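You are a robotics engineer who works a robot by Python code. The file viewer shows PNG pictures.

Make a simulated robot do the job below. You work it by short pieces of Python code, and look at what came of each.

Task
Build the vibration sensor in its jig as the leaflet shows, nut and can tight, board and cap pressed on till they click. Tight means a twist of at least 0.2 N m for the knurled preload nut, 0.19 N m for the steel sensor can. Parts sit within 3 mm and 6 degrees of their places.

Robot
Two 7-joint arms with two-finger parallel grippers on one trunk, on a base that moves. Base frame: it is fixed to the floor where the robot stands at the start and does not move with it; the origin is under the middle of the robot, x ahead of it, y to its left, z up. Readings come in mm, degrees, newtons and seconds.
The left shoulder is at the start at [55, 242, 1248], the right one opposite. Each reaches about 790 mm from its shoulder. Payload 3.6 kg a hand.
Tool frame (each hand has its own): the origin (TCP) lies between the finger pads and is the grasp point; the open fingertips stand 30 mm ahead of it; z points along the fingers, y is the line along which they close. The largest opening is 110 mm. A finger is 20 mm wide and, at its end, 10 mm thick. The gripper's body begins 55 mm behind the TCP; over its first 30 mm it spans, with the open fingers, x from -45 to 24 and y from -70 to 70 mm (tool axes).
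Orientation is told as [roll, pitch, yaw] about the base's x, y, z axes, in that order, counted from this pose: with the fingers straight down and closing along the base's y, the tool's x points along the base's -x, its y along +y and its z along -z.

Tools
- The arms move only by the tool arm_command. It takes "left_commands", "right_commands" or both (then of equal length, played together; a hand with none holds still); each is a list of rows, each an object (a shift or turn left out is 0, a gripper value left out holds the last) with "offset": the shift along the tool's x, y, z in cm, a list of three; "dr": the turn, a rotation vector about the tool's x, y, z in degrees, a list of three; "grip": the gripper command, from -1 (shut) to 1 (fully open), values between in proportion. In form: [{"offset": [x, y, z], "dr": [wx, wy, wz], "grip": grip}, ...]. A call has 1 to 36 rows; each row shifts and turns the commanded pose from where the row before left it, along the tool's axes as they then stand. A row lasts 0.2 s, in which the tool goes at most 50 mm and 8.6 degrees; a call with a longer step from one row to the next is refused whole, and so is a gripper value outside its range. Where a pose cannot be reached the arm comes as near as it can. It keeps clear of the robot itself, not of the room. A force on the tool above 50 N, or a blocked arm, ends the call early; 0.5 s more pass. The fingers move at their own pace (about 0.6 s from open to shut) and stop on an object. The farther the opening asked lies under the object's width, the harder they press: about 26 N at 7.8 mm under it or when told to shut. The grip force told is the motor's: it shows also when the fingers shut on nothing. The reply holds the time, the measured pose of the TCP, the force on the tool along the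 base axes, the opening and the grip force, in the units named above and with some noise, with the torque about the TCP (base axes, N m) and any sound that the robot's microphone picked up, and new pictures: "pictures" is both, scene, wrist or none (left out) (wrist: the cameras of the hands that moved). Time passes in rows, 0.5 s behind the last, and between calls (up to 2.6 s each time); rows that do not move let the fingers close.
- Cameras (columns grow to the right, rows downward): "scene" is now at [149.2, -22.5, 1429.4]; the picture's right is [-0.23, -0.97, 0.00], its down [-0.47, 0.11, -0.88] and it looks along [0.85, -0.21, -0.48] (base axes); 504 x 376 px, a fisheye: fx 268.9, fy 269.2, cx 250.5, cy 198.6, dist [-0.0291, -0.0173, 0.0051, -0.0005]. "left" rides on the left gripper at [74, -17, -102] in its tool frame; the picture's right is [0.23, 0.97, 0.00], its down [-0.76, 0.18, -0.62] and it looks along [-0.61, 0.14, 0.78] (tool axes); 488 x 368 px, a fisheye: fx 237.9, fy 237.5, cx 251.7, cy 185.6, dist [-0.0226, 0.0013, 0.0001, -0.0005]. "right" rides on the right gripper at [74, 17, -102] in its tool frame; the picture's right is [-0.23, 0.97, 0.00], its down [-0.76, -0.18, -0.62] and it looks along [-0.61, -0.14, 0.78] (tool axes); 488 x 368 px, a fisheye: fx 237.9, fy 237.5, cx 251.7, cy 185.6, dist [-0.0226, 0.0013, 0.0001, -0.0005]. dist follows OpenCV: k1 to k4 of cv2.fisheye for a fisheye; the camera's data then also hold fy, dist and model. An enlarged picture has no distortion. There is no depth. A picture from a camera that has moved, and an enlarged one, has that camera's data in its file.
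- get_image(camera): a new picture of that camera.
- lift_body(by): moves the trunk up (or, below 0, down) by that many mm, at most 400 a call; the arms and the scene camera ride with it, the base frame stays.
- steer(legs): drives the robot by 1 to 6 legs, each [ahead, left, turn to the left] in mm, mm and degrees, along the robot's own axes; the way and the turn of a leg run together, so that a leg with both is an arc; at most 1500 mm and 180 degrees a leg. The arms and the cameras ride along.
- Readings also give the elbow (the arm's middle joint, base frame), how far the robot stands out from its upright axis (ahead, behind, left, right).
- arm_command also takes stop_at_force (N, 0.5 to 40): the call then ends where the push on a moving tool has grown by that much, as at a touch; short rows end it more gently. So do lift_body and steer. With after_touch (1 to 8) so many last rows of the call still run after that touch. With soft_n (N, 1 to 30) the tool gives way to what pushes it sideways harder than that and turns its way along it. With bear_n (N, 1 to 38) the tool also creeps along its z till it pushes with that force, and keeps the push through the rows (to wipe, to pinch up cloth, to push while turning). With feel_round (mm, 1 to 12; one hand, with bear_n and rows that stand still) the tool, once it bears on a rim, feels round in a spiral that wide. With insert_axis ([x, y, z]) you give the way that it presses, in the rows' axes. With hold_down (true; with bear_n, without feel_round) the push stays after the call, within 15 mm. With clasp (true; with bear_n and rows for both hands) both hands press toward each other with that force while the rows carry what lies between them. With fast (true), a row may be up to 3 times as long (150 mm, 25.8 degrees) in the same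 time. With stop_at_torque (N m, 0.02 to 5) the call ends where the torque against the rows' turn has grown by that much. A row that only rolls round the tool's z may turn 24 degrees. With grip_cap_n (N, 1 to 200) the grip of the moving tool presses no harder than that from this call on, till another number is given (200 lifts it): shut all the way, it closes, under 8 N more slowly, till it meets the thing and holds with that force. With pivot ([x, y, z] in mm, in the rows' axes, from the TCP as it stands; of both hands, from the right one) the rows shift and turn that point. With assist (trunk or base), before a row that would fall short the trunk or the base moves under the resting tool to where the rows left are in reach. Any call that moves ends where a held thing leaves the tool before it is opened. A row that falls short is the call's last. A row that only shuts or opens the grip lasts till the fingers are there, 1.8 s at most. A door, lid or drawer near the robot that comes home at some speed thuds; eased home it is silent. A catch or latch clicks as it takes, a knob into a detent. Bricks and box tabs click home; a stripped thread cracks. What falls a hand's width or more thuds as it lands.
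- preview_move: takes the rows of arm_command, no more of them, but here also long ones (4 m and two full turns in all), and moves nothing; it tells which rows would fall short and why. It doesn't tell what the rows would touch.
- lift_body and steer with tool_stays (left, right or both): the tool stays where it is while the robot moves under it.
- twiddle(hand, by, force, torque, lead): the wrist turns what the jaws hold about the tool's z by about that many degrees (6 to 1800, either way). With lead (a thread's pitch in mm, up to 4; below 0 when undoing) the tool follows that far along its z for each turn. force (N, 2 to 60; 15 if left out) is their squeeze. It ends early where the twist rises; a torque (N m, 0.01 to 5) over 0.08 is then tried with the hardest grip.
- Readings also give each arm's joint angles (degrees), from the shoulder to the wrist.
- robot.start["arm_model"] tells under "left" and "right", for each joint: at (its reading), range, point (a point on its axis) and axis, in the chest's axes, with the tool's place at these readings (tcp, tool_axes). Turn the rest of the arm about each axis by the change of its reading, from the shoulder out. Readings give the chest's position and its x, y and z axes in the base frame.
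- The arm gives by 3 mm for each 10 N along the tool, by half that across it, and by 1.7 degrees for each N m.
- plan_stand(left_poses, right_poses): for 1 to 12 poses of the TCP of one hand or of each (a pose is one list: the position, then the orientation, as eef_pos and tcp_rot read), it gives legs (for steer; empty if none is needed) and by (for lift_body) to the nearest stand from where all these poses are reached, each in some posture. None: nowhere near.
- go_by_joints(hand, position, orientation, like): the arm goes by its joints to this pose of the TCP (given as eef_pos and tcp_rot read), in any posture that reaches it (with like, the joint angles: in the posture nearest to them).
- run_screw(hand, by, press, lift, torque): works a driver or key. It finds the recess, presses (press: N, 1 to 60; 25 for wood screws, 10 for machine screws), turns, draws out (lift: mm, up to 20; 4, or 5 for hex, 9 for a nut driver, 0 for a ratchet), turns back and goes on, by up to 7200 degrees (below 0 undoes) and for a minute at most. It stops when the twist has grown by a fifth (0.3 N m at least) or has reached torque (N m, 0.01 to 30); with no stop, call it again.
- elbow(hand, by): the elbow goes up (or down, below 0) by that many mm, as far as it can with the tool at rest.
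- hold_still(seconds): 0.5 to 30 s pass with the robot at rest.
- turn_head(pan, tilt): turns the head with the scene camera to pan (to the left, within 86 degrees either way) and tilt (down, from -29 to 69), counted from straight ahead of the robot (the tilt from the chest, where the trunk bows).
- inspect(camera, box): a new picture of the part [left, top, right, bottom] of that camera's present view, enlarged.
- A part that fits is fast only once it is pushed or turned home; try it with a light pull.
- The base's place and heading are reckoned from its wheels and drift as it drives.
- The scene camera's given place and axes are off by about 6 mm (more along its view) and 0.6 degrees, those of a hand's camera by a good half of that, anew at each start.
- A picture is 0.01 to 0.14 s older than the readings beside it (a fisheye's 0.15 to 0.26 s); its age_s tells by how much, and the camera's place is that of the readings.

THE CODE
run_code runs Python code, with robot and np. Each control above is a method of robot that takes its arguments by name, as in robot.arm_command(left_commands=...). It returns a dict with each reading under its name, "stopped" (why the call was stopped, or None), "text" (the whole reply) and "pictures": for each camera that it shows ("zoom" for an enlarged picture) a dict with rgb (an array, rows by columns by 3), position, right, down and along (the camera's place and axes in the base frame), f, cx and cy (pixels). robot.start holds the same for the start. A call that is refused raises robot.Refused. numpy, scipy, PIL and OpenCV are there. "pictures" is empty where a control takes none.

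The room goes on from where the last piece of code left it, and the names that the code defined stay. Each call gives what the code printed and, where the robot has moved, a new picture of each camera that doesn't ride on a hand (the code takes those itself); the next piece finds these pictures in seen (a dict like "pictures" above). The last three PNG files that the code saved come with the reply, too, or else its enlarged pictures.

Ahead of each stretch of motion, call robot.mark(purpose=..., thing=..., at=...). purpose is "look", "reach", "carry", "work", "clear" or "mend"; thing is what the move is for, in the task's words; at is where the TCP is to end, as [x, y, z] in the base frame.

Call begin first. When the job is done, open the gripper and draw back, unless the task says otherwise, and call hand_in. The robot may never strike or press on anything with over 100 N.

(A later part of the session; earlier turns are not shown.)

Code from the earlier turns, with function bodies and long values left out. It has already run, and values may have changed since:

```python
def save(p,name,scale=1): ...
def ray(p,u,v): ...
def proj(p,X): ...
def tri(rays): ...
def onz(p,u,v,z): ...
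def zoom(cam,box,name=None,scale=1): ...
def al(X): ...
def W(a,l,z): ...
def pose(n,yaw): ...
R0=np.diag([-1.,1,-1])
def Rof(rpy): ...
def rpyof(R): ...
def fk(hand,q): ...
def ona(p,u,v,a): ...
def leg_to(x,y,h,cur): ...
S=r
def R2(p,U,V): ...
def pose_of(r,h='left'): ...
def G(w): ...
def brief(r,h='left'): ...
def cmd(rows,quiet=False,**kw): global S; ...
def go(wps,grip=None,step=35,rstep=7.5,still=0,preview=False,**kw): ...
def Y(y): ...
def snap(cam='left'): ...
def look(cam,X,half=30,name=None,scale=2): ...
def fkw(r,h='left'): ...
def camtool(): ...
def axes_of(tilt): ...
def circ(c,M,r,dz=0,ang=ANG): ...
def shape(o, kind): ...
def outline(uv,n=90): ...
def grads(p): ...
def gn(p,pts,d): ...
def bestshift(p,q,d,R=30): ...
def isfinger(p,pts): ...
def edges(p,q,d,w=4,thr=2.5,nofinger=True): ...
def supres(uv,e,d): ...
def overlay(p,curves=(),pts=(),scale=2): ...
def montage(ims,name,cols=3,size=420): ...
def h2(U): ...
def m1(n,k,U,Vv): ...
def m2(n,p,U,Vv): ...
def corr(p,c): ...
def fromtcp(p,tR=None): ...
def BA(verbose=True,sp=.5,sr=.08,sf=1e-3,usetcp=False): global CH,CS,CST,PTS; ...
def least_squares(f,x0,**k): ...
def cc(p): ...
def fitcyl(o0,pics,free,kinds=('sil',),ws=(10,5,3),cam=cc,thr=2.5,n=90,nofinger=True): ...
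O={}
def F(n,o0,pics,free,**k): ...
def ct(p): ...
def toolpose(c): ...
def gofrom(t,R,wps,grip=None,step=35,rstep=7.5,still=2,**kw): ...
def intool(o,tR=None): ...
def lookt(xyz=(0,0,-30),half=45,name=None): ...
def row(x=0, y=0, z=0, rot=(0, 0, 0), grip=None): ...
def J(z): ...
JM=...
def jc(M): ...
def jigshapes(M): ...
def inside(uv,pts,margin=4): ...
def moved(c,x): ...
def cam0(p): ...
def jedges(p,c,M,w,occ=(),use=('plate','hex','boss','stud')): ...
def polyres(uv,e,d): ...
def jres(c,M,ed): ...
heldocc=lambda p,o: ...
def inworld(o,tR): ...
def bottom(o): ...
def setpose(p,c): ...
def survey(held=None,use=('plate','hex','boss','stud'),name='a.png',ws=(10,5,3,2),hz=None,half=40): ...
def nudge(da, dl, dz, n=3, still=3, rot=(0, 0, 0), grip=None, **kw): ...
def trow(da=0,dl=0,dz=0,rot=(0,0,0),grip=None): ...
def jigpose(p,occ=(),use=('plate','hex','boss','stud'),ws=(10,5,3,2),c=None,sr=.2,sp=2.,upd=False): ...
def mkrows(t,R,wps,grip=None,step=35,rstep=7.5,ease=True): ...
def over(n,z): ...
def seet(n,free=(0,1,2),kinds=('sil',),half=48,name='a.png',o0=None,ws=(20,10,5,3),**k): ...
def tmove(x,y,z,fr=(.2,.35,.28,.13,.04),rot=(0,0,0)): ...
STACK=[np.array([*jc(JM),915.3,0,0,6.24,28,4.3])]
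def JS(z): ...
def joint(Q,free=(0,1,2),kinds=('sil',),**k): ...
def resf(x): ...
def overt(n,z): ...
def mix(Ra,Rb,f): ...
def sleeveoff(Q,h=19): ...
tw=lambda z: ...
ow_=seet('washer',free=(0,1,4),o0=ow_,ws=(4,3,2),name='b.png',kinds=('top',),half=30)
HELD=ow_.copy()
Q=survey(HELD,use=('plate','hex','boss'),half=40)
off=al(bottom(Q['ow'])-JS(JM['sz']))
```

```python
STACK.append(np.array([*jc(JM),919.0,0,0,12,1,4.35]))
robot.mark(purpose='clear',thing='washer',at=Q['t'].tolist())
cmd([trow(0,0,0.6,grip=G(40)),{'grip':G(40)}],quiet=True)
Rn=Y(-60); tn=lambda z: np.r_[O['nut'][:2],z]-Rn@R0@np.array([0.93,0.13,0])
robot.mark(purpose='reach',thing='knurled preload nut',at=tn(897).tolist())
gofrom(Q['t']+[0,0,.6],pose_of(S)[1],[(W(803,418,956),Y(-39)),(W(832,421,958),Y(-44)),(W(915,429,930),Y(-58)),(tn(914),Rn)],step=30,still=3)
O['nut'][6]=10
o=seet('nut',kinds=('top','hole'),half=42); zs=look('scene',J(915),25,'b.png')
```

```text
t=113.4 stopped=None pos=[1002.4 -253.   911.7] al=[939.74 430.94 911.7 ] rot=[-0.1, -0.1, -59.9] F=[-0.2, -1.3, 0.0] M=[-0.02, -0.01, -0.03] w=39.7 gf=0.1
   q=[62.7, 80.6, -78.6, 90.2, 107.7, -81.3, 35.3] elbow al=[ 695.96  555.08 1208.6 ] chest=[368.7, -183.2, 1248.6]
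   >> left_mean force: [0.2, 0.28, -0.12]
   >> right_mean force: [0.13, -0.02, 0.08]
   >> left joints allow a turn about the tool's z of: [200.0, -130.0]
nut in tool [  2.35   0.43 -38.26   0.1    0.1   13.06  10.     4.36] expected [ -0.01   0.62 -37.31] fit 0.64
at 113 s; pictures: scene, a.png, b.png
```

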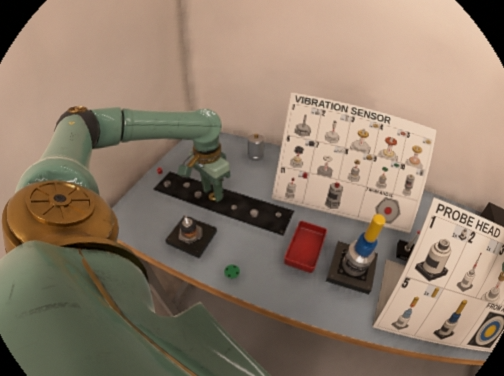

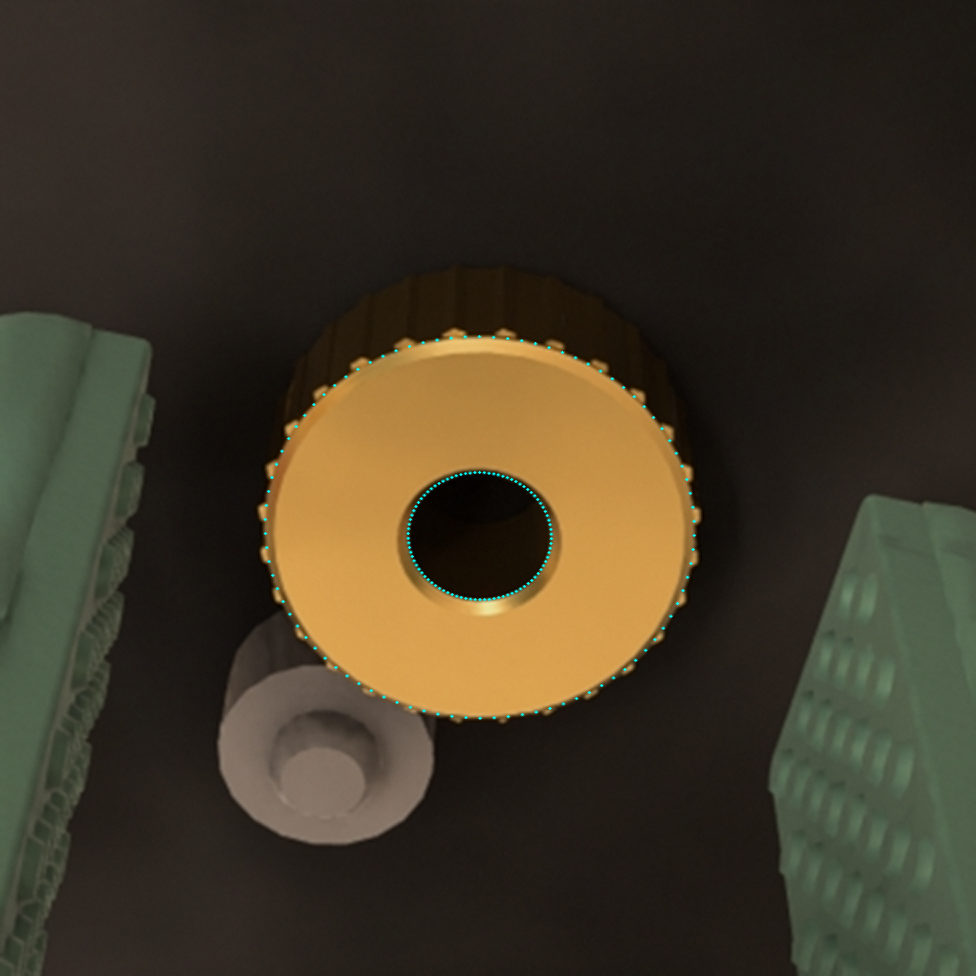

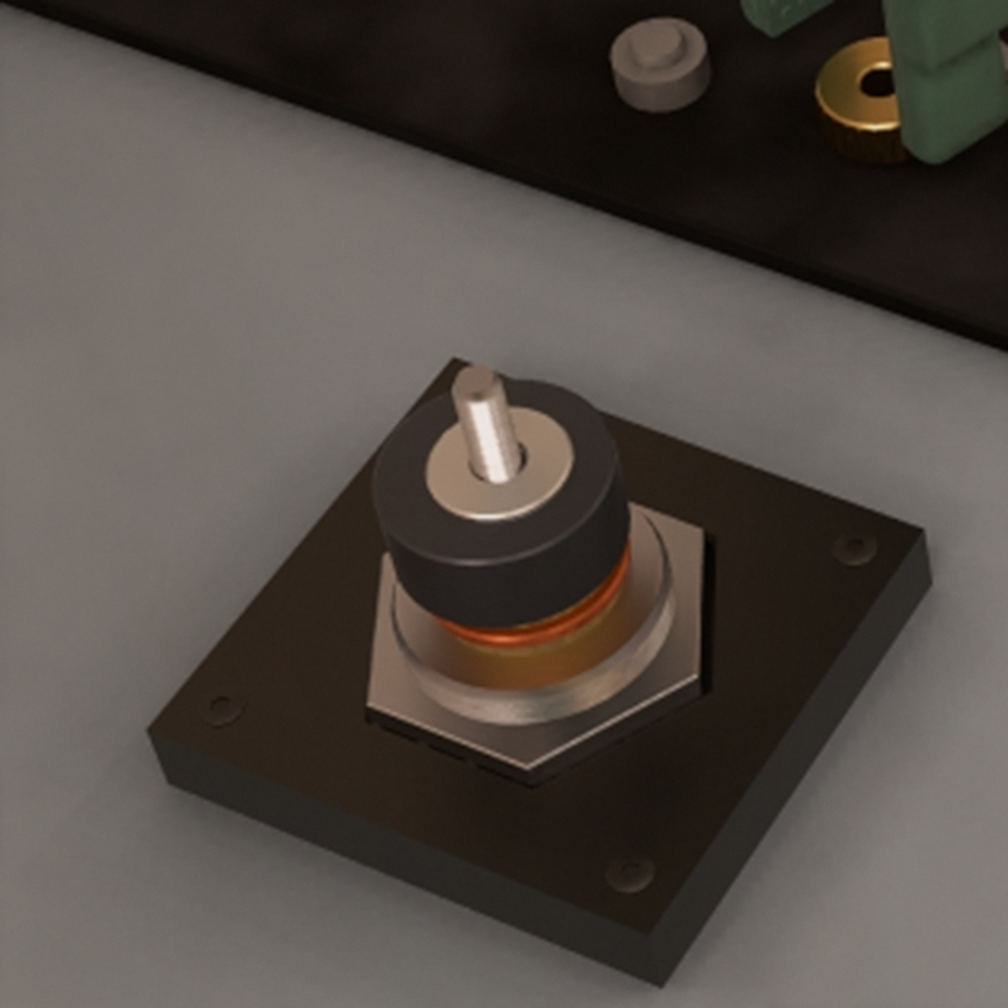

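```python
cmd(tmove(1.4,0.3,-14.3,fr=(.17,.3,.28,.15,.07,.03))+[{},{}],stop_at_force=3)
o=seet('nut',o0=[0.9,0,-24,0,0,*O['nut'][5:]],kinds=('top','hole'),half=42)
o=seet('nut',o0=[*o[:5],13.0,10,4.36],kinds=('top',),half=42,ws=(3,2),n=200)
```

```text
t=115.2 stopped=None pos=[1004.5 -251.1  898.7] al=[940.19 433.73 898.7 ] rot=[-0.1, -0.1, -59.9] F=[-0.2, 0.2, 0.1] M=[0.0, 0.02, 0.0] w=39.7 gf=0.0
   q=[61.5, 79.3, -79.0, 88.4, 106.7, -79.4, 34.1] elbow al=[ 701.88  553.29 1202.3 ] chest=[368.7, -183.2, 1248.6]
   >> left_mean force: [0.21, 0.16, 0.45]
   >> right_mean force: [0.0, -0.29, 0.05]
   >> left joints allow a turn about the tool's z of: [200.0, -140.0]
nut in tool [  0.47  -0.14 -25.87   0.     0.    13.06  10.     4.36] expected [0.9, 0, -24] fit 0.52
Traceback (most recent call last):
  File "code63", line 3, in <module>
    o=seet('nut',o0=[*o[:5],13.0,10,4.36],kinds=('top',),half=42,ws=(3,2),n=200)
TypeError: seet() got multiple values for argument 'n'
at 115 s; pictures: scene, a.png
```

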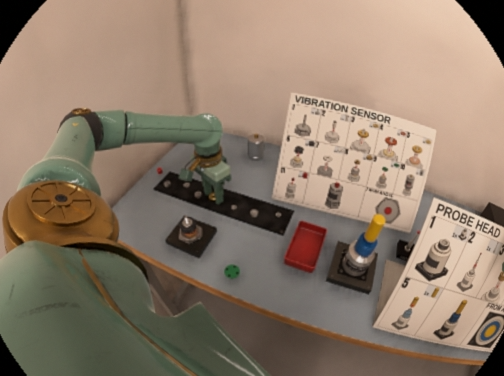

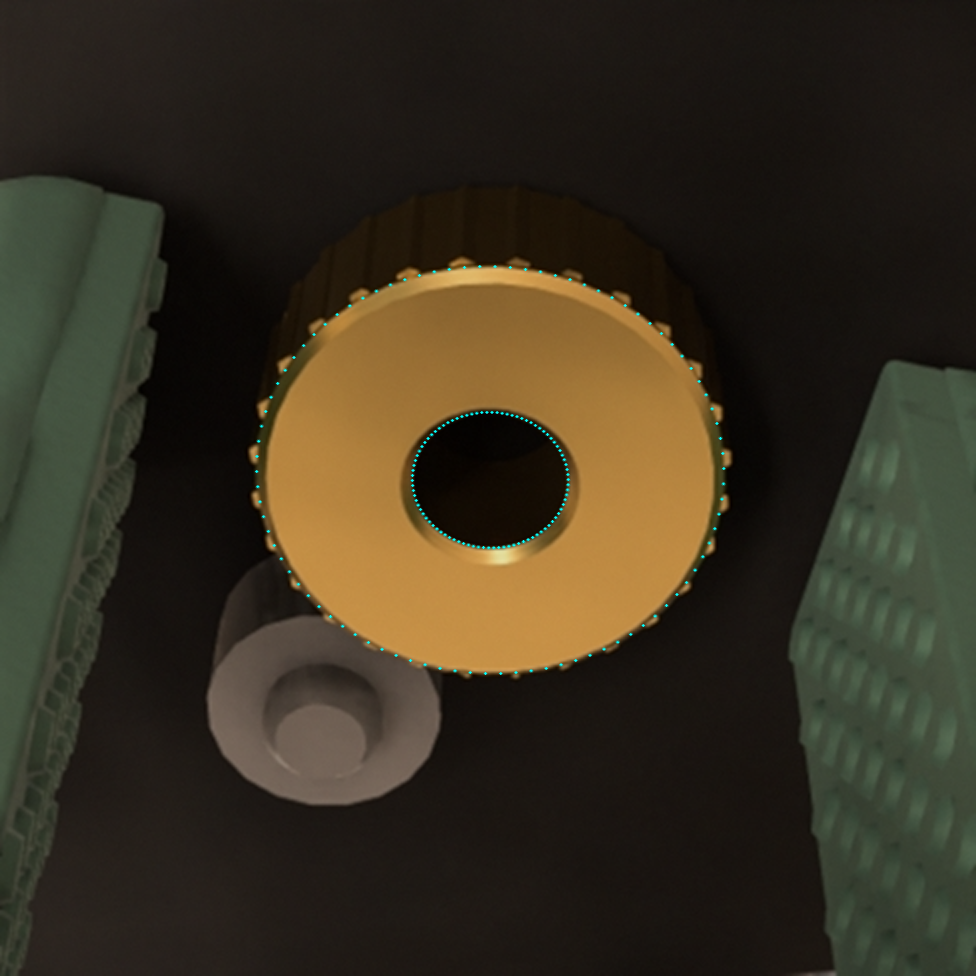

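```python
cmd([row(-0.6,-0.2,-1.5),{'grip':-1},{},{}],grip_cap_n=18)
O['nut'][5]=13.02
o=seet('nut',o0=[0.9,0.1,-23.8,0,0,*O['nut'][5:]],ws=(12,6,3,2),name='b.png',kinds=('top','hole'),half=42)
if 23.5<S['left_grip_width']<27:
    HELD=o.copy(); t,R=pose_of(S); tv=(O['nut'][:3]-R@R0@HELD[:3]+t)/2
    robot.mark(purpose='carry',thing='knurled preload nut',at=J(972).tolist())
    gofrom(tv,R,[(tv+[0,0,24],R),(W(915,429,962),Y(-54)),(W(850,422,988),Y(-43)),(JS(984)-W(*o[:2],0),Y(-39))],step=28,still=3)
    o=seet('nut',o0=HELD,ws=(6,3,2),name='b.png',kinds=('top','hole'),half=36)
    Q=survey(HELD,use=('plate','hex','boss'),half=42); joint(Q,kinds=('top','hole')); joint(Q,(0,1,2,3,4),kinds=('top','hole'))
```

```text
t=116.7 stopped=None pos=[1002.3 -251.   897. ] al=[938.41 432.43 897.  ] rot=[-0.1, 0.0, -59.9] F=[-0.5, -0.1, 2.5] M=[0.02, -0.01, -0.02] w=24.9 gf=15.6
   q=[61.3, 79.3, -79.0, 88.4, 106.7, -79.1, 34.0] elbow al=[ 700.32  552.04 1204.5 ] chest=[368.4, -183.1, 1248.7]
   >> left_mean force: [-0.26, 0.09, 1.58]
   >> right_mean force: [0.29, 0.18, -0.04]
   >> left joints allow a turn about the tool's z of: [200.0, -140.0]
nut in tool [  1.45   0.2  -23.89   0.     0.    13.02  10.     4.36] expected [0.9, 0.1, -23.8] fit 0.33
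t=119.4 stopped=None pos=[ 884.1 -173.5  983.5] al=[797.73 418.77 983.5 ] rot=[-0.1, -0.3, -38.9] F=[-0.5, 0.4, -1.7] M=[-0.02, -0.01, 0.01] w=24.9 gf=15.8
   q=[66.6, 104.2, -81.2, 128.7, 107.0, -83.4, 73.2] elbow al=[ 596.92  602.61 1271.  ] chest=[368.6, -183.1, 1247.6]
   >> left_mean force: [-0.1, -0.15, -0.49]
   >> right_mean force: [-0.22, -0.02, 0.18]
   >> left joints allow a turn about the tool's z of: [240.0, -100.0]
nut in tool [  1.38   0.18 -23.71   0.     0.    13.02  10.     4.36] expected [  1.45   0.2  -23.89] fit 0.23
   left base in pocket [-0.79  0.41] 0.03 cam corr [-0.51 -2.17 -0.18] [0.06 0.04 0.07]
tool by hand camera [797.32 416.57 983.32] [ -0.08  -0.23 -38.83] minus reading [-0.41 -2.2  -0.18] fit 0.18
   scene base in pocket [-0.51  0.36] 0.04 cam corr [-1.38 -0.39  1.08] [0.07 0.08 0.01]
held bottom minus stud tip [ 0.59 -1.28  9.75] tilt [-0.21 -0.13]
two cameras: bottom minus stud tip [ 0.21 -1.37 10.42] tilt [-0.21 -0.13] 0.52 in tool [  1.07   0.12 -23.22   0.     0.  ]
two cameras: bottom minus stud tip [-0.27 -1.44 10.8 ] tilt [0.55 0.94] 0.45 in tool [  0.82   0.06 -22.84  -0.07   1.31]
at 119 s; pictures: scene, b.png, a.png
```

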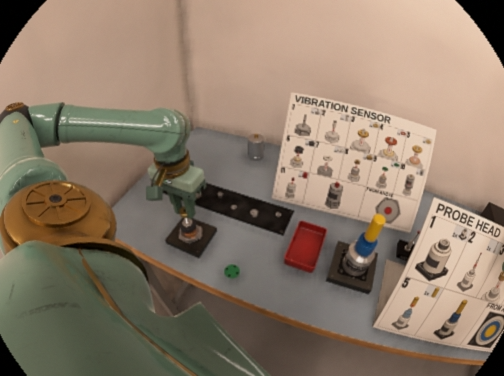

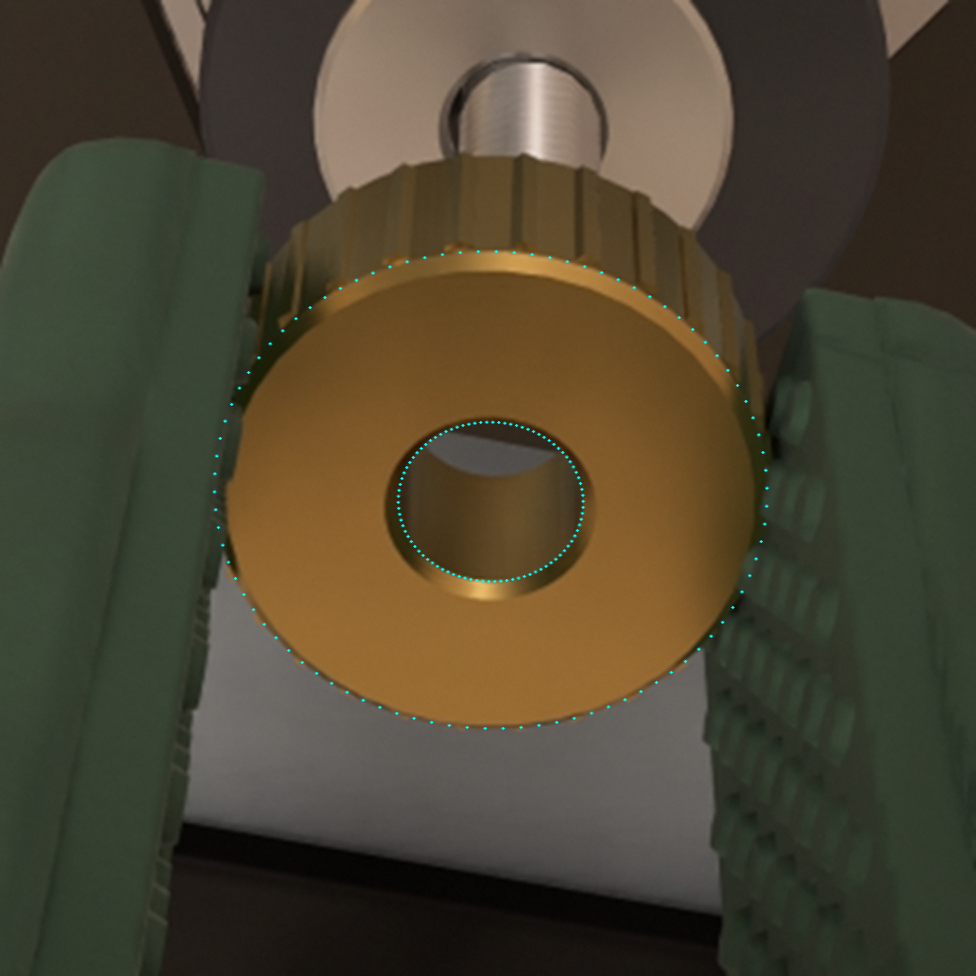

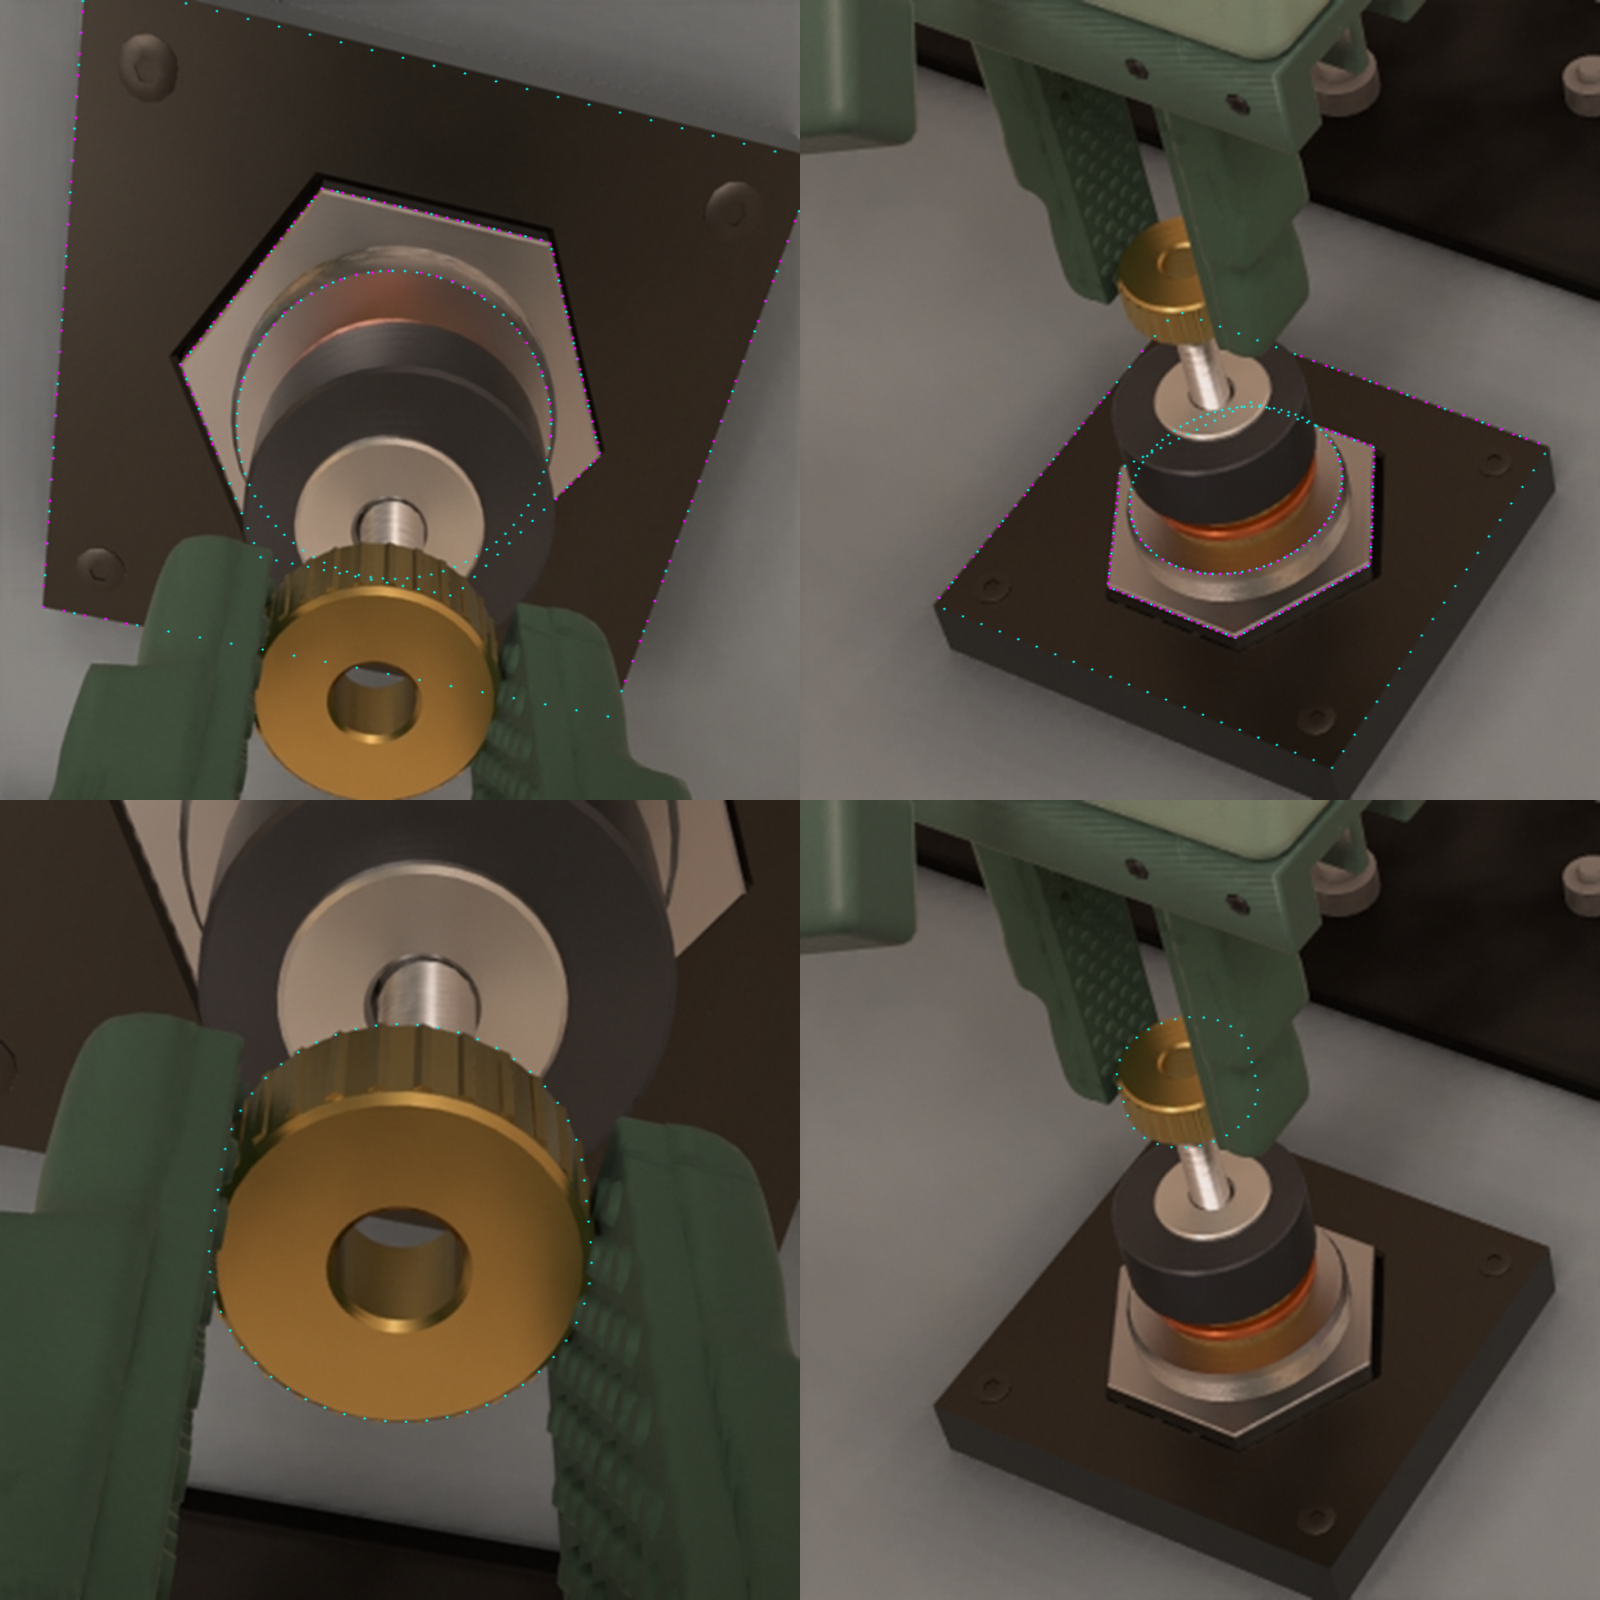

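```python
HELD[:3]=[1.15,0.14,-23.35]; HELD[6]=9.6
cmd([trow(-0.7,0.8,-2),trow(-0.5,0.5,-2.5),trow(0,0,-1.7),trow(0,0,-0.8),{},{},{}])
Q=survey(HELD,use=('plate','hex','boss'),half=42); off=al(bottom(Q['ow'])-JS(JM['sz'])); d=-off[:2]
if np.linalg.norm(d)>0.7:
    dz=min(max(2.0-off[2],-2.5),0)
    cmd([trow(d[0]*.6,d[1]*.55,dz/2),trow(d[0]*.35,d[1]*.3,dz/2),{},{}])
    Q=survey(HELD,use=('plate','hex','boss'),half=42); off=al(bottom(Q['ow'])-JS(JM['sz'])); d=-off[:2]
print(d)
```

```text
t=120.9 stopped=None pos=[ 882.6 -172.3  975.7] al=[795.81 418.76 975.7 ] rot=[-0.1, -0.3, -38.9] F=[0.1, 0.5, -0.2] M=[0.04, -0.04, -0.01] w=24.9 gf=15.5
   q=[66.0, 104.2, -82.5, 128.7, 105.1, -81.4, 72.7] elbow al=[ 596.92  602.61 1271.  ] chest=[368.6, -183.0, 1247.6]
   >> left_mean force: [-0.01, -0.11, -0.25]
   >> right_mean force: [-0.2, 0.2, -0.1]
   >> left joints allow a turn about the tool's z of: [240.0, -100.0]
   left base in pocket [-0.79  0.4 ] 0.06 cam corr [-1.   -0.32  0.13] [0.05 0.05 0.11]
tool by hand camera [794.89 418.43 975.83] [ -0.09  -0.23 -38.79] minus reading [-0.92 -0.33  0.13] fit 0.24
   scene base in pocket [-0.52  0.42] 0.12 cam corr [-0.95 -0.01  0.34] [0.04 0.09 0.02]
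held bottom minus stud tip [-2.14  0.51  3.2 ] tilt [-0.22 -0.12]
t=121.8 stopped=None pos=[ 884.  -174.6  976.2] al=[798.34 417.85 976.2 ] rot=[-0.1, -0.3, -38.9] F=[0.1, 0.7, -0.7] M=[0.01, -0.01, 0.0] w=24.9 gf=15.4
   q=[66.0, 103.7, -82.2, 128.2, 105.4, -81.7, 72.8] elbow al=[ 600.72  603.47 1270.9 ] chest=[368.5, -183.0, 1247.6]
   >> left_mean force: [-0.52, 0.02, -0.21]
   >> right_mean force: [-0.07, -0.35, -0.4]
   >> left joints allow a turn about the tool's z of: [240.0, -100.0]
   left base in pocket [-0.86  0.4 ] 0.01 cam corr [-0.79 -0.39 -0.72] [0.04 0.08 0.12]
tool by hand camera [797.66 417.47 975.48] [ -0.12  -0.22 -38.77] minus reading [-0.68 -0.38 -0.72] fit 0.24
   scene base in pocket [-0.55  0.38] 0.11 cam corr [-1.16 -0.21  0.65] [0.04 0.1  0.01]
held bottom minus stud tip [ 0.69 -0.45  2.84] tilt [-0.22 -0.1 ]
[-0.69  0.45]
at 122 s; pictures: scene, a.png
```

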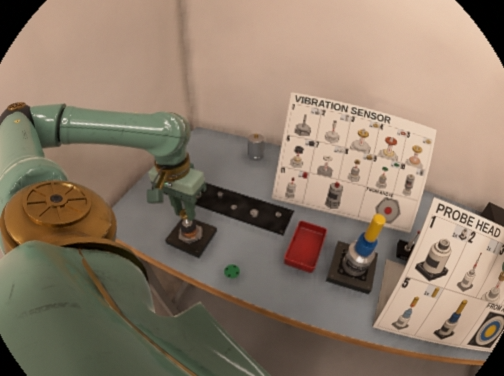

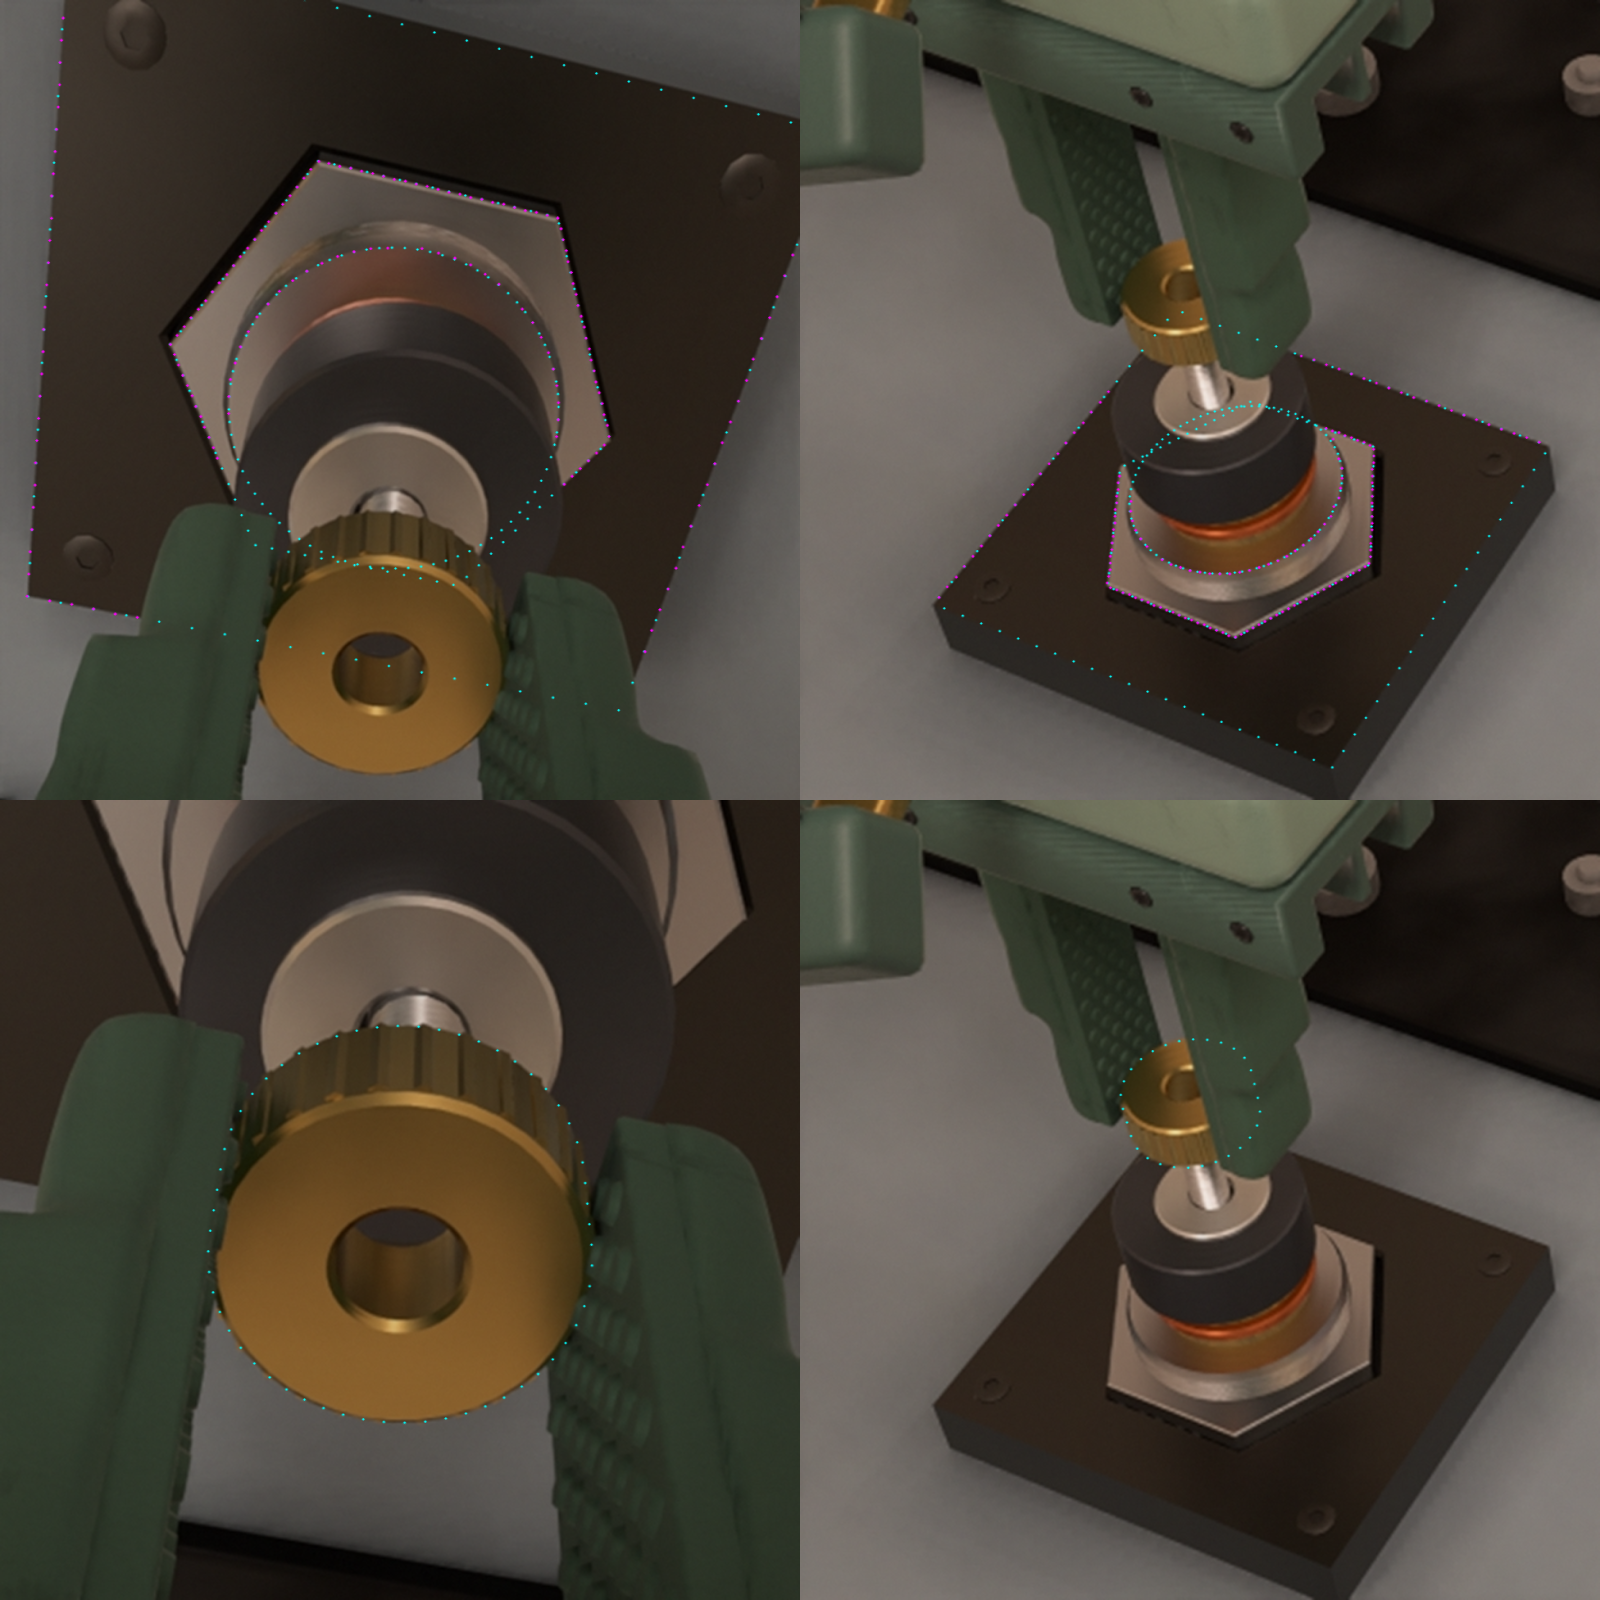

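```python
cmd([trow(-0.5,0.33,-0.5)]+[trow(0,0,-0.8)]*8+[trow(0,0,-1.3)]*14+[{},{}],stop_at_force=3)
Q=survey(HELD,use=('plate','hex','boss'),half=42); off=al(bottom(Q['ow'])-JS(JM['sz']))
```

```text
t=123.7 stopped=stopped in row 7 (left hand): the force on the tool changed by as much as was asked; the commanded pose now lies on the row's line, as far along as the tool got pos=[ 884.6 -174.8  971.8] al=[798.93 418.07 971.8 ] rot=[-0.1, -0.3, -38.9] F=[-0.3, 0.2, 0.0] M=[0.0, 0.02, -0.03] w=24.9 gf=15.4
   q=[65.7, 103.5, -82.4, 127.9, 104.9, -81.2, 72.6] elbow al=[ 605.79  603.07 1272.3 ] chest=[368.4, -183.0, 1247.6]
   >> left joints allow a turn about the tool's z of: [240.0, -100.0]
   >> stopped in row 7 (left hand): the force on the tool changed by as much as was asked; the commanded pose now lies on the row's line, as far along as the tool got
   left base in pocket [-0.84  0.39] 0.06 cam corr [-0.79 -0.07  1.44] [0.06 0.07 0.13]
tool by hand camera [798.26 417.99 973.24] [ -0.1   -0.21 -38.77] minus reading [-0.67 -0.08  1.44] fit 0.22
   scene base in pocket [-0.49  0.45] 0.09 cam corr [-0.83  0.11  0.26] [0.03 0.12 0.02]
held bottom minus stud tip [1.27 0.08 0.61] tilt [-0.2 -0.1]
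at 124 s; pictures: scene, a.png
```

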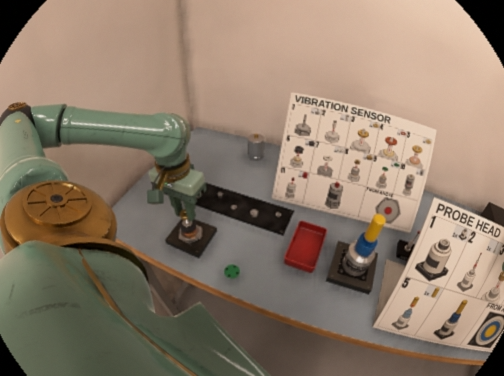

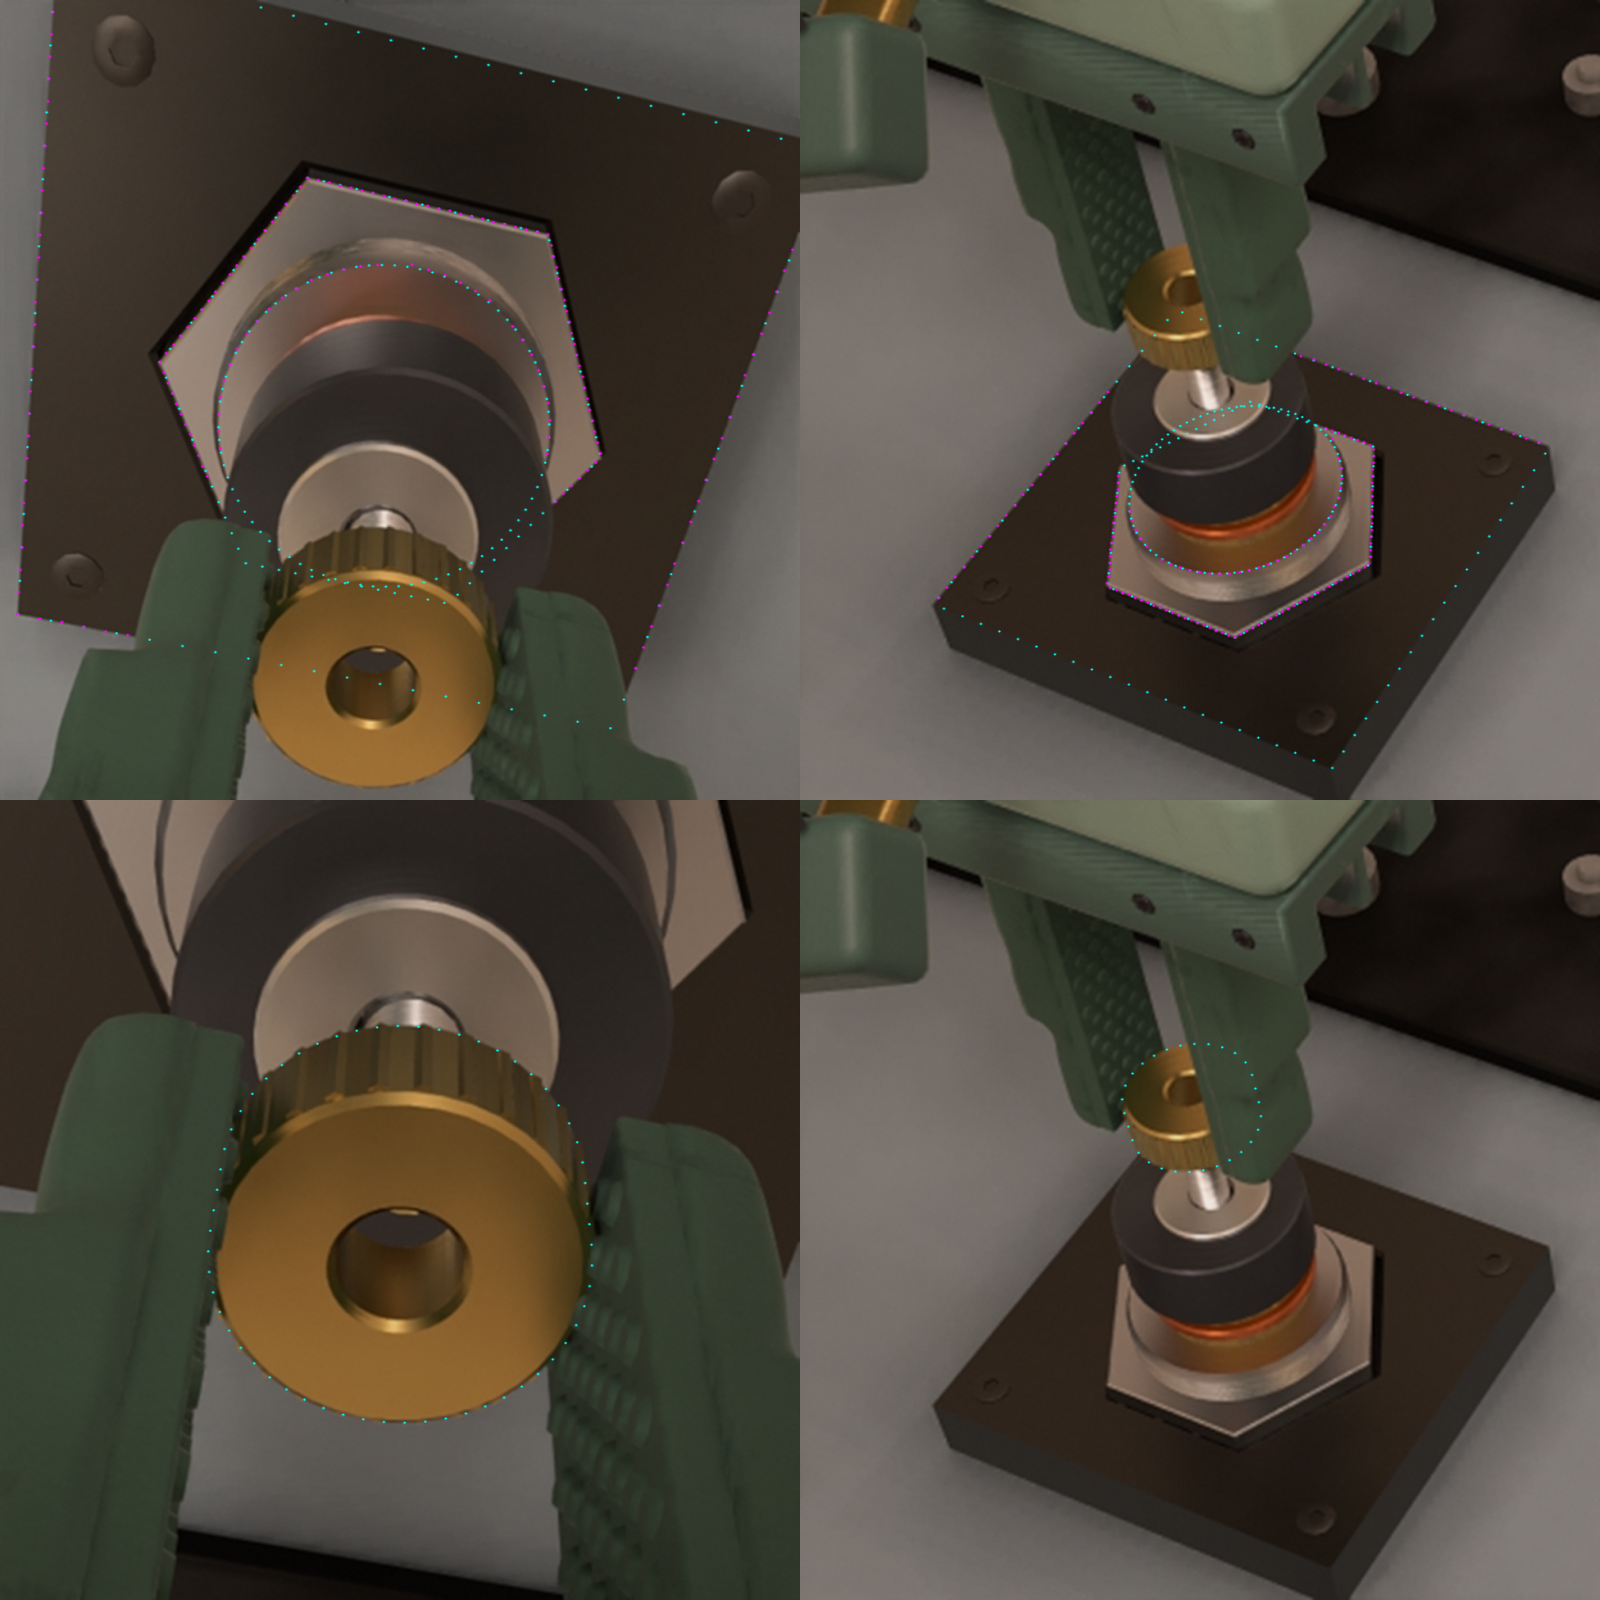

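```python
cmd([trow(-0.6,-0.05,0.2),trow(-0.5,0,0),{},{}])
Q=survey(HELD,use=('plate','hex','boss'),half=42); off=al(bottom(Q['ow'])-JS(JM['sz'])); d=-off[:2]
if np.linalg.norm(d)<0.6:
    cmd([trow(d[0]*.7,d[1]*.7,-0.5)]+[trow(0,0,-0.8)]*6+[trow(0,0,-1.3)]*14+[{},{}],stop_at_force=3)
    Q=survey(HELD,use=('plate','hex','boss'),half=42); off=al(bottom(Q['ow'])-JS(JM['sz']))
```

```text
t=124.5 stopped=None pos=[ 884.3 -172.9  973.5] al=[797.51 419.36 973.5 ] rot=[-0.1, -0.3, -38.9] F=[0.1, -0.8, 0.2] M=[0.02, -0.04, 0.02] w=24.9 gf=15.7
   q=[65.6, 103.7, -82.4, 128.2, 104.8, -81.1, 72.7] elbow al=[ 602.94  601.03 1271.1 ] chest=[368.5, -183.0, 1247.6]
   >> left_mean force: [-0.06, 0.0, -0.33]
   >> right_mean force: [0.11, -0.31, -0.1]
   >> left joints allow a turn about the tool's z of: [240.0, -100.0]
   left base in pocket [-0.84  0.41] 0.04 cam corr [-0.21 -1.13 -0.59] [0.05 0.05 0.12]
tool by hand camera [797.39 418.22 972.91] [ -0.09  -0.23 -38.78] minus reading [-0.12 -1.14 -0.59] fit 0.23
   scene base in pocket [-0.48  0.41] 0.06 cam corr [-0.93 -0.06  0.41] [0.05 0.06 0.01]
held bottom minus stud tip [0.41 0.29 0.28] tilt [-0.22 -0.12]
t=128.2 stopped=stopped in row 16 (left hand): the force on the tool changed by as much as was asked; the commanded pose now lies on the row's line, as far along as the tool got pos=[ 883.7 -174.   959.2] al=[797.73 418.12 959.2 ] rot=[-0.2, -0.3, -38.9] F=[-0.9, -3.1, -0.9] M=[-0.1, 0.0, 0.04] w=24.8 gf=15.3
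   q=[64.4, 102.7, -84.2, 127.2, 101.8, -77.9, 72.0] elbow al=[ 607.49  599.04 1268.3 ] chest=[368.5, -183.4, 1247.6]
   >> left joints allow a turn about the tool's z of: [240.0, -100.0]
   >> stopped in row 16 (left hand): the force on the tool changed by as much as was asked; the commanded pose now lies on the row's line, as far along as the tool got
   left base in pocket [-0.67  0.43] 0.08 cam corr [-0.91  0.23 -0.6 ] [0.14 0.05 0.09]
tool by hand camera [796.95 418.27 958.6 ] [ -0.12  -0.18 -38.81] minus reading [-0.78  0.15 -0.6 ] fit 0.23
   scene base in pocket [-0.42  0.45] 0.26 cam corr [-0.45  0.6  -0.24] [0.12 0.05 0.04]
held bottom minus stud tip [ -0.22   0.31 -14.03] tilt [-0.21 -0.06]
at 128 s; pictures: scene, a.png
```

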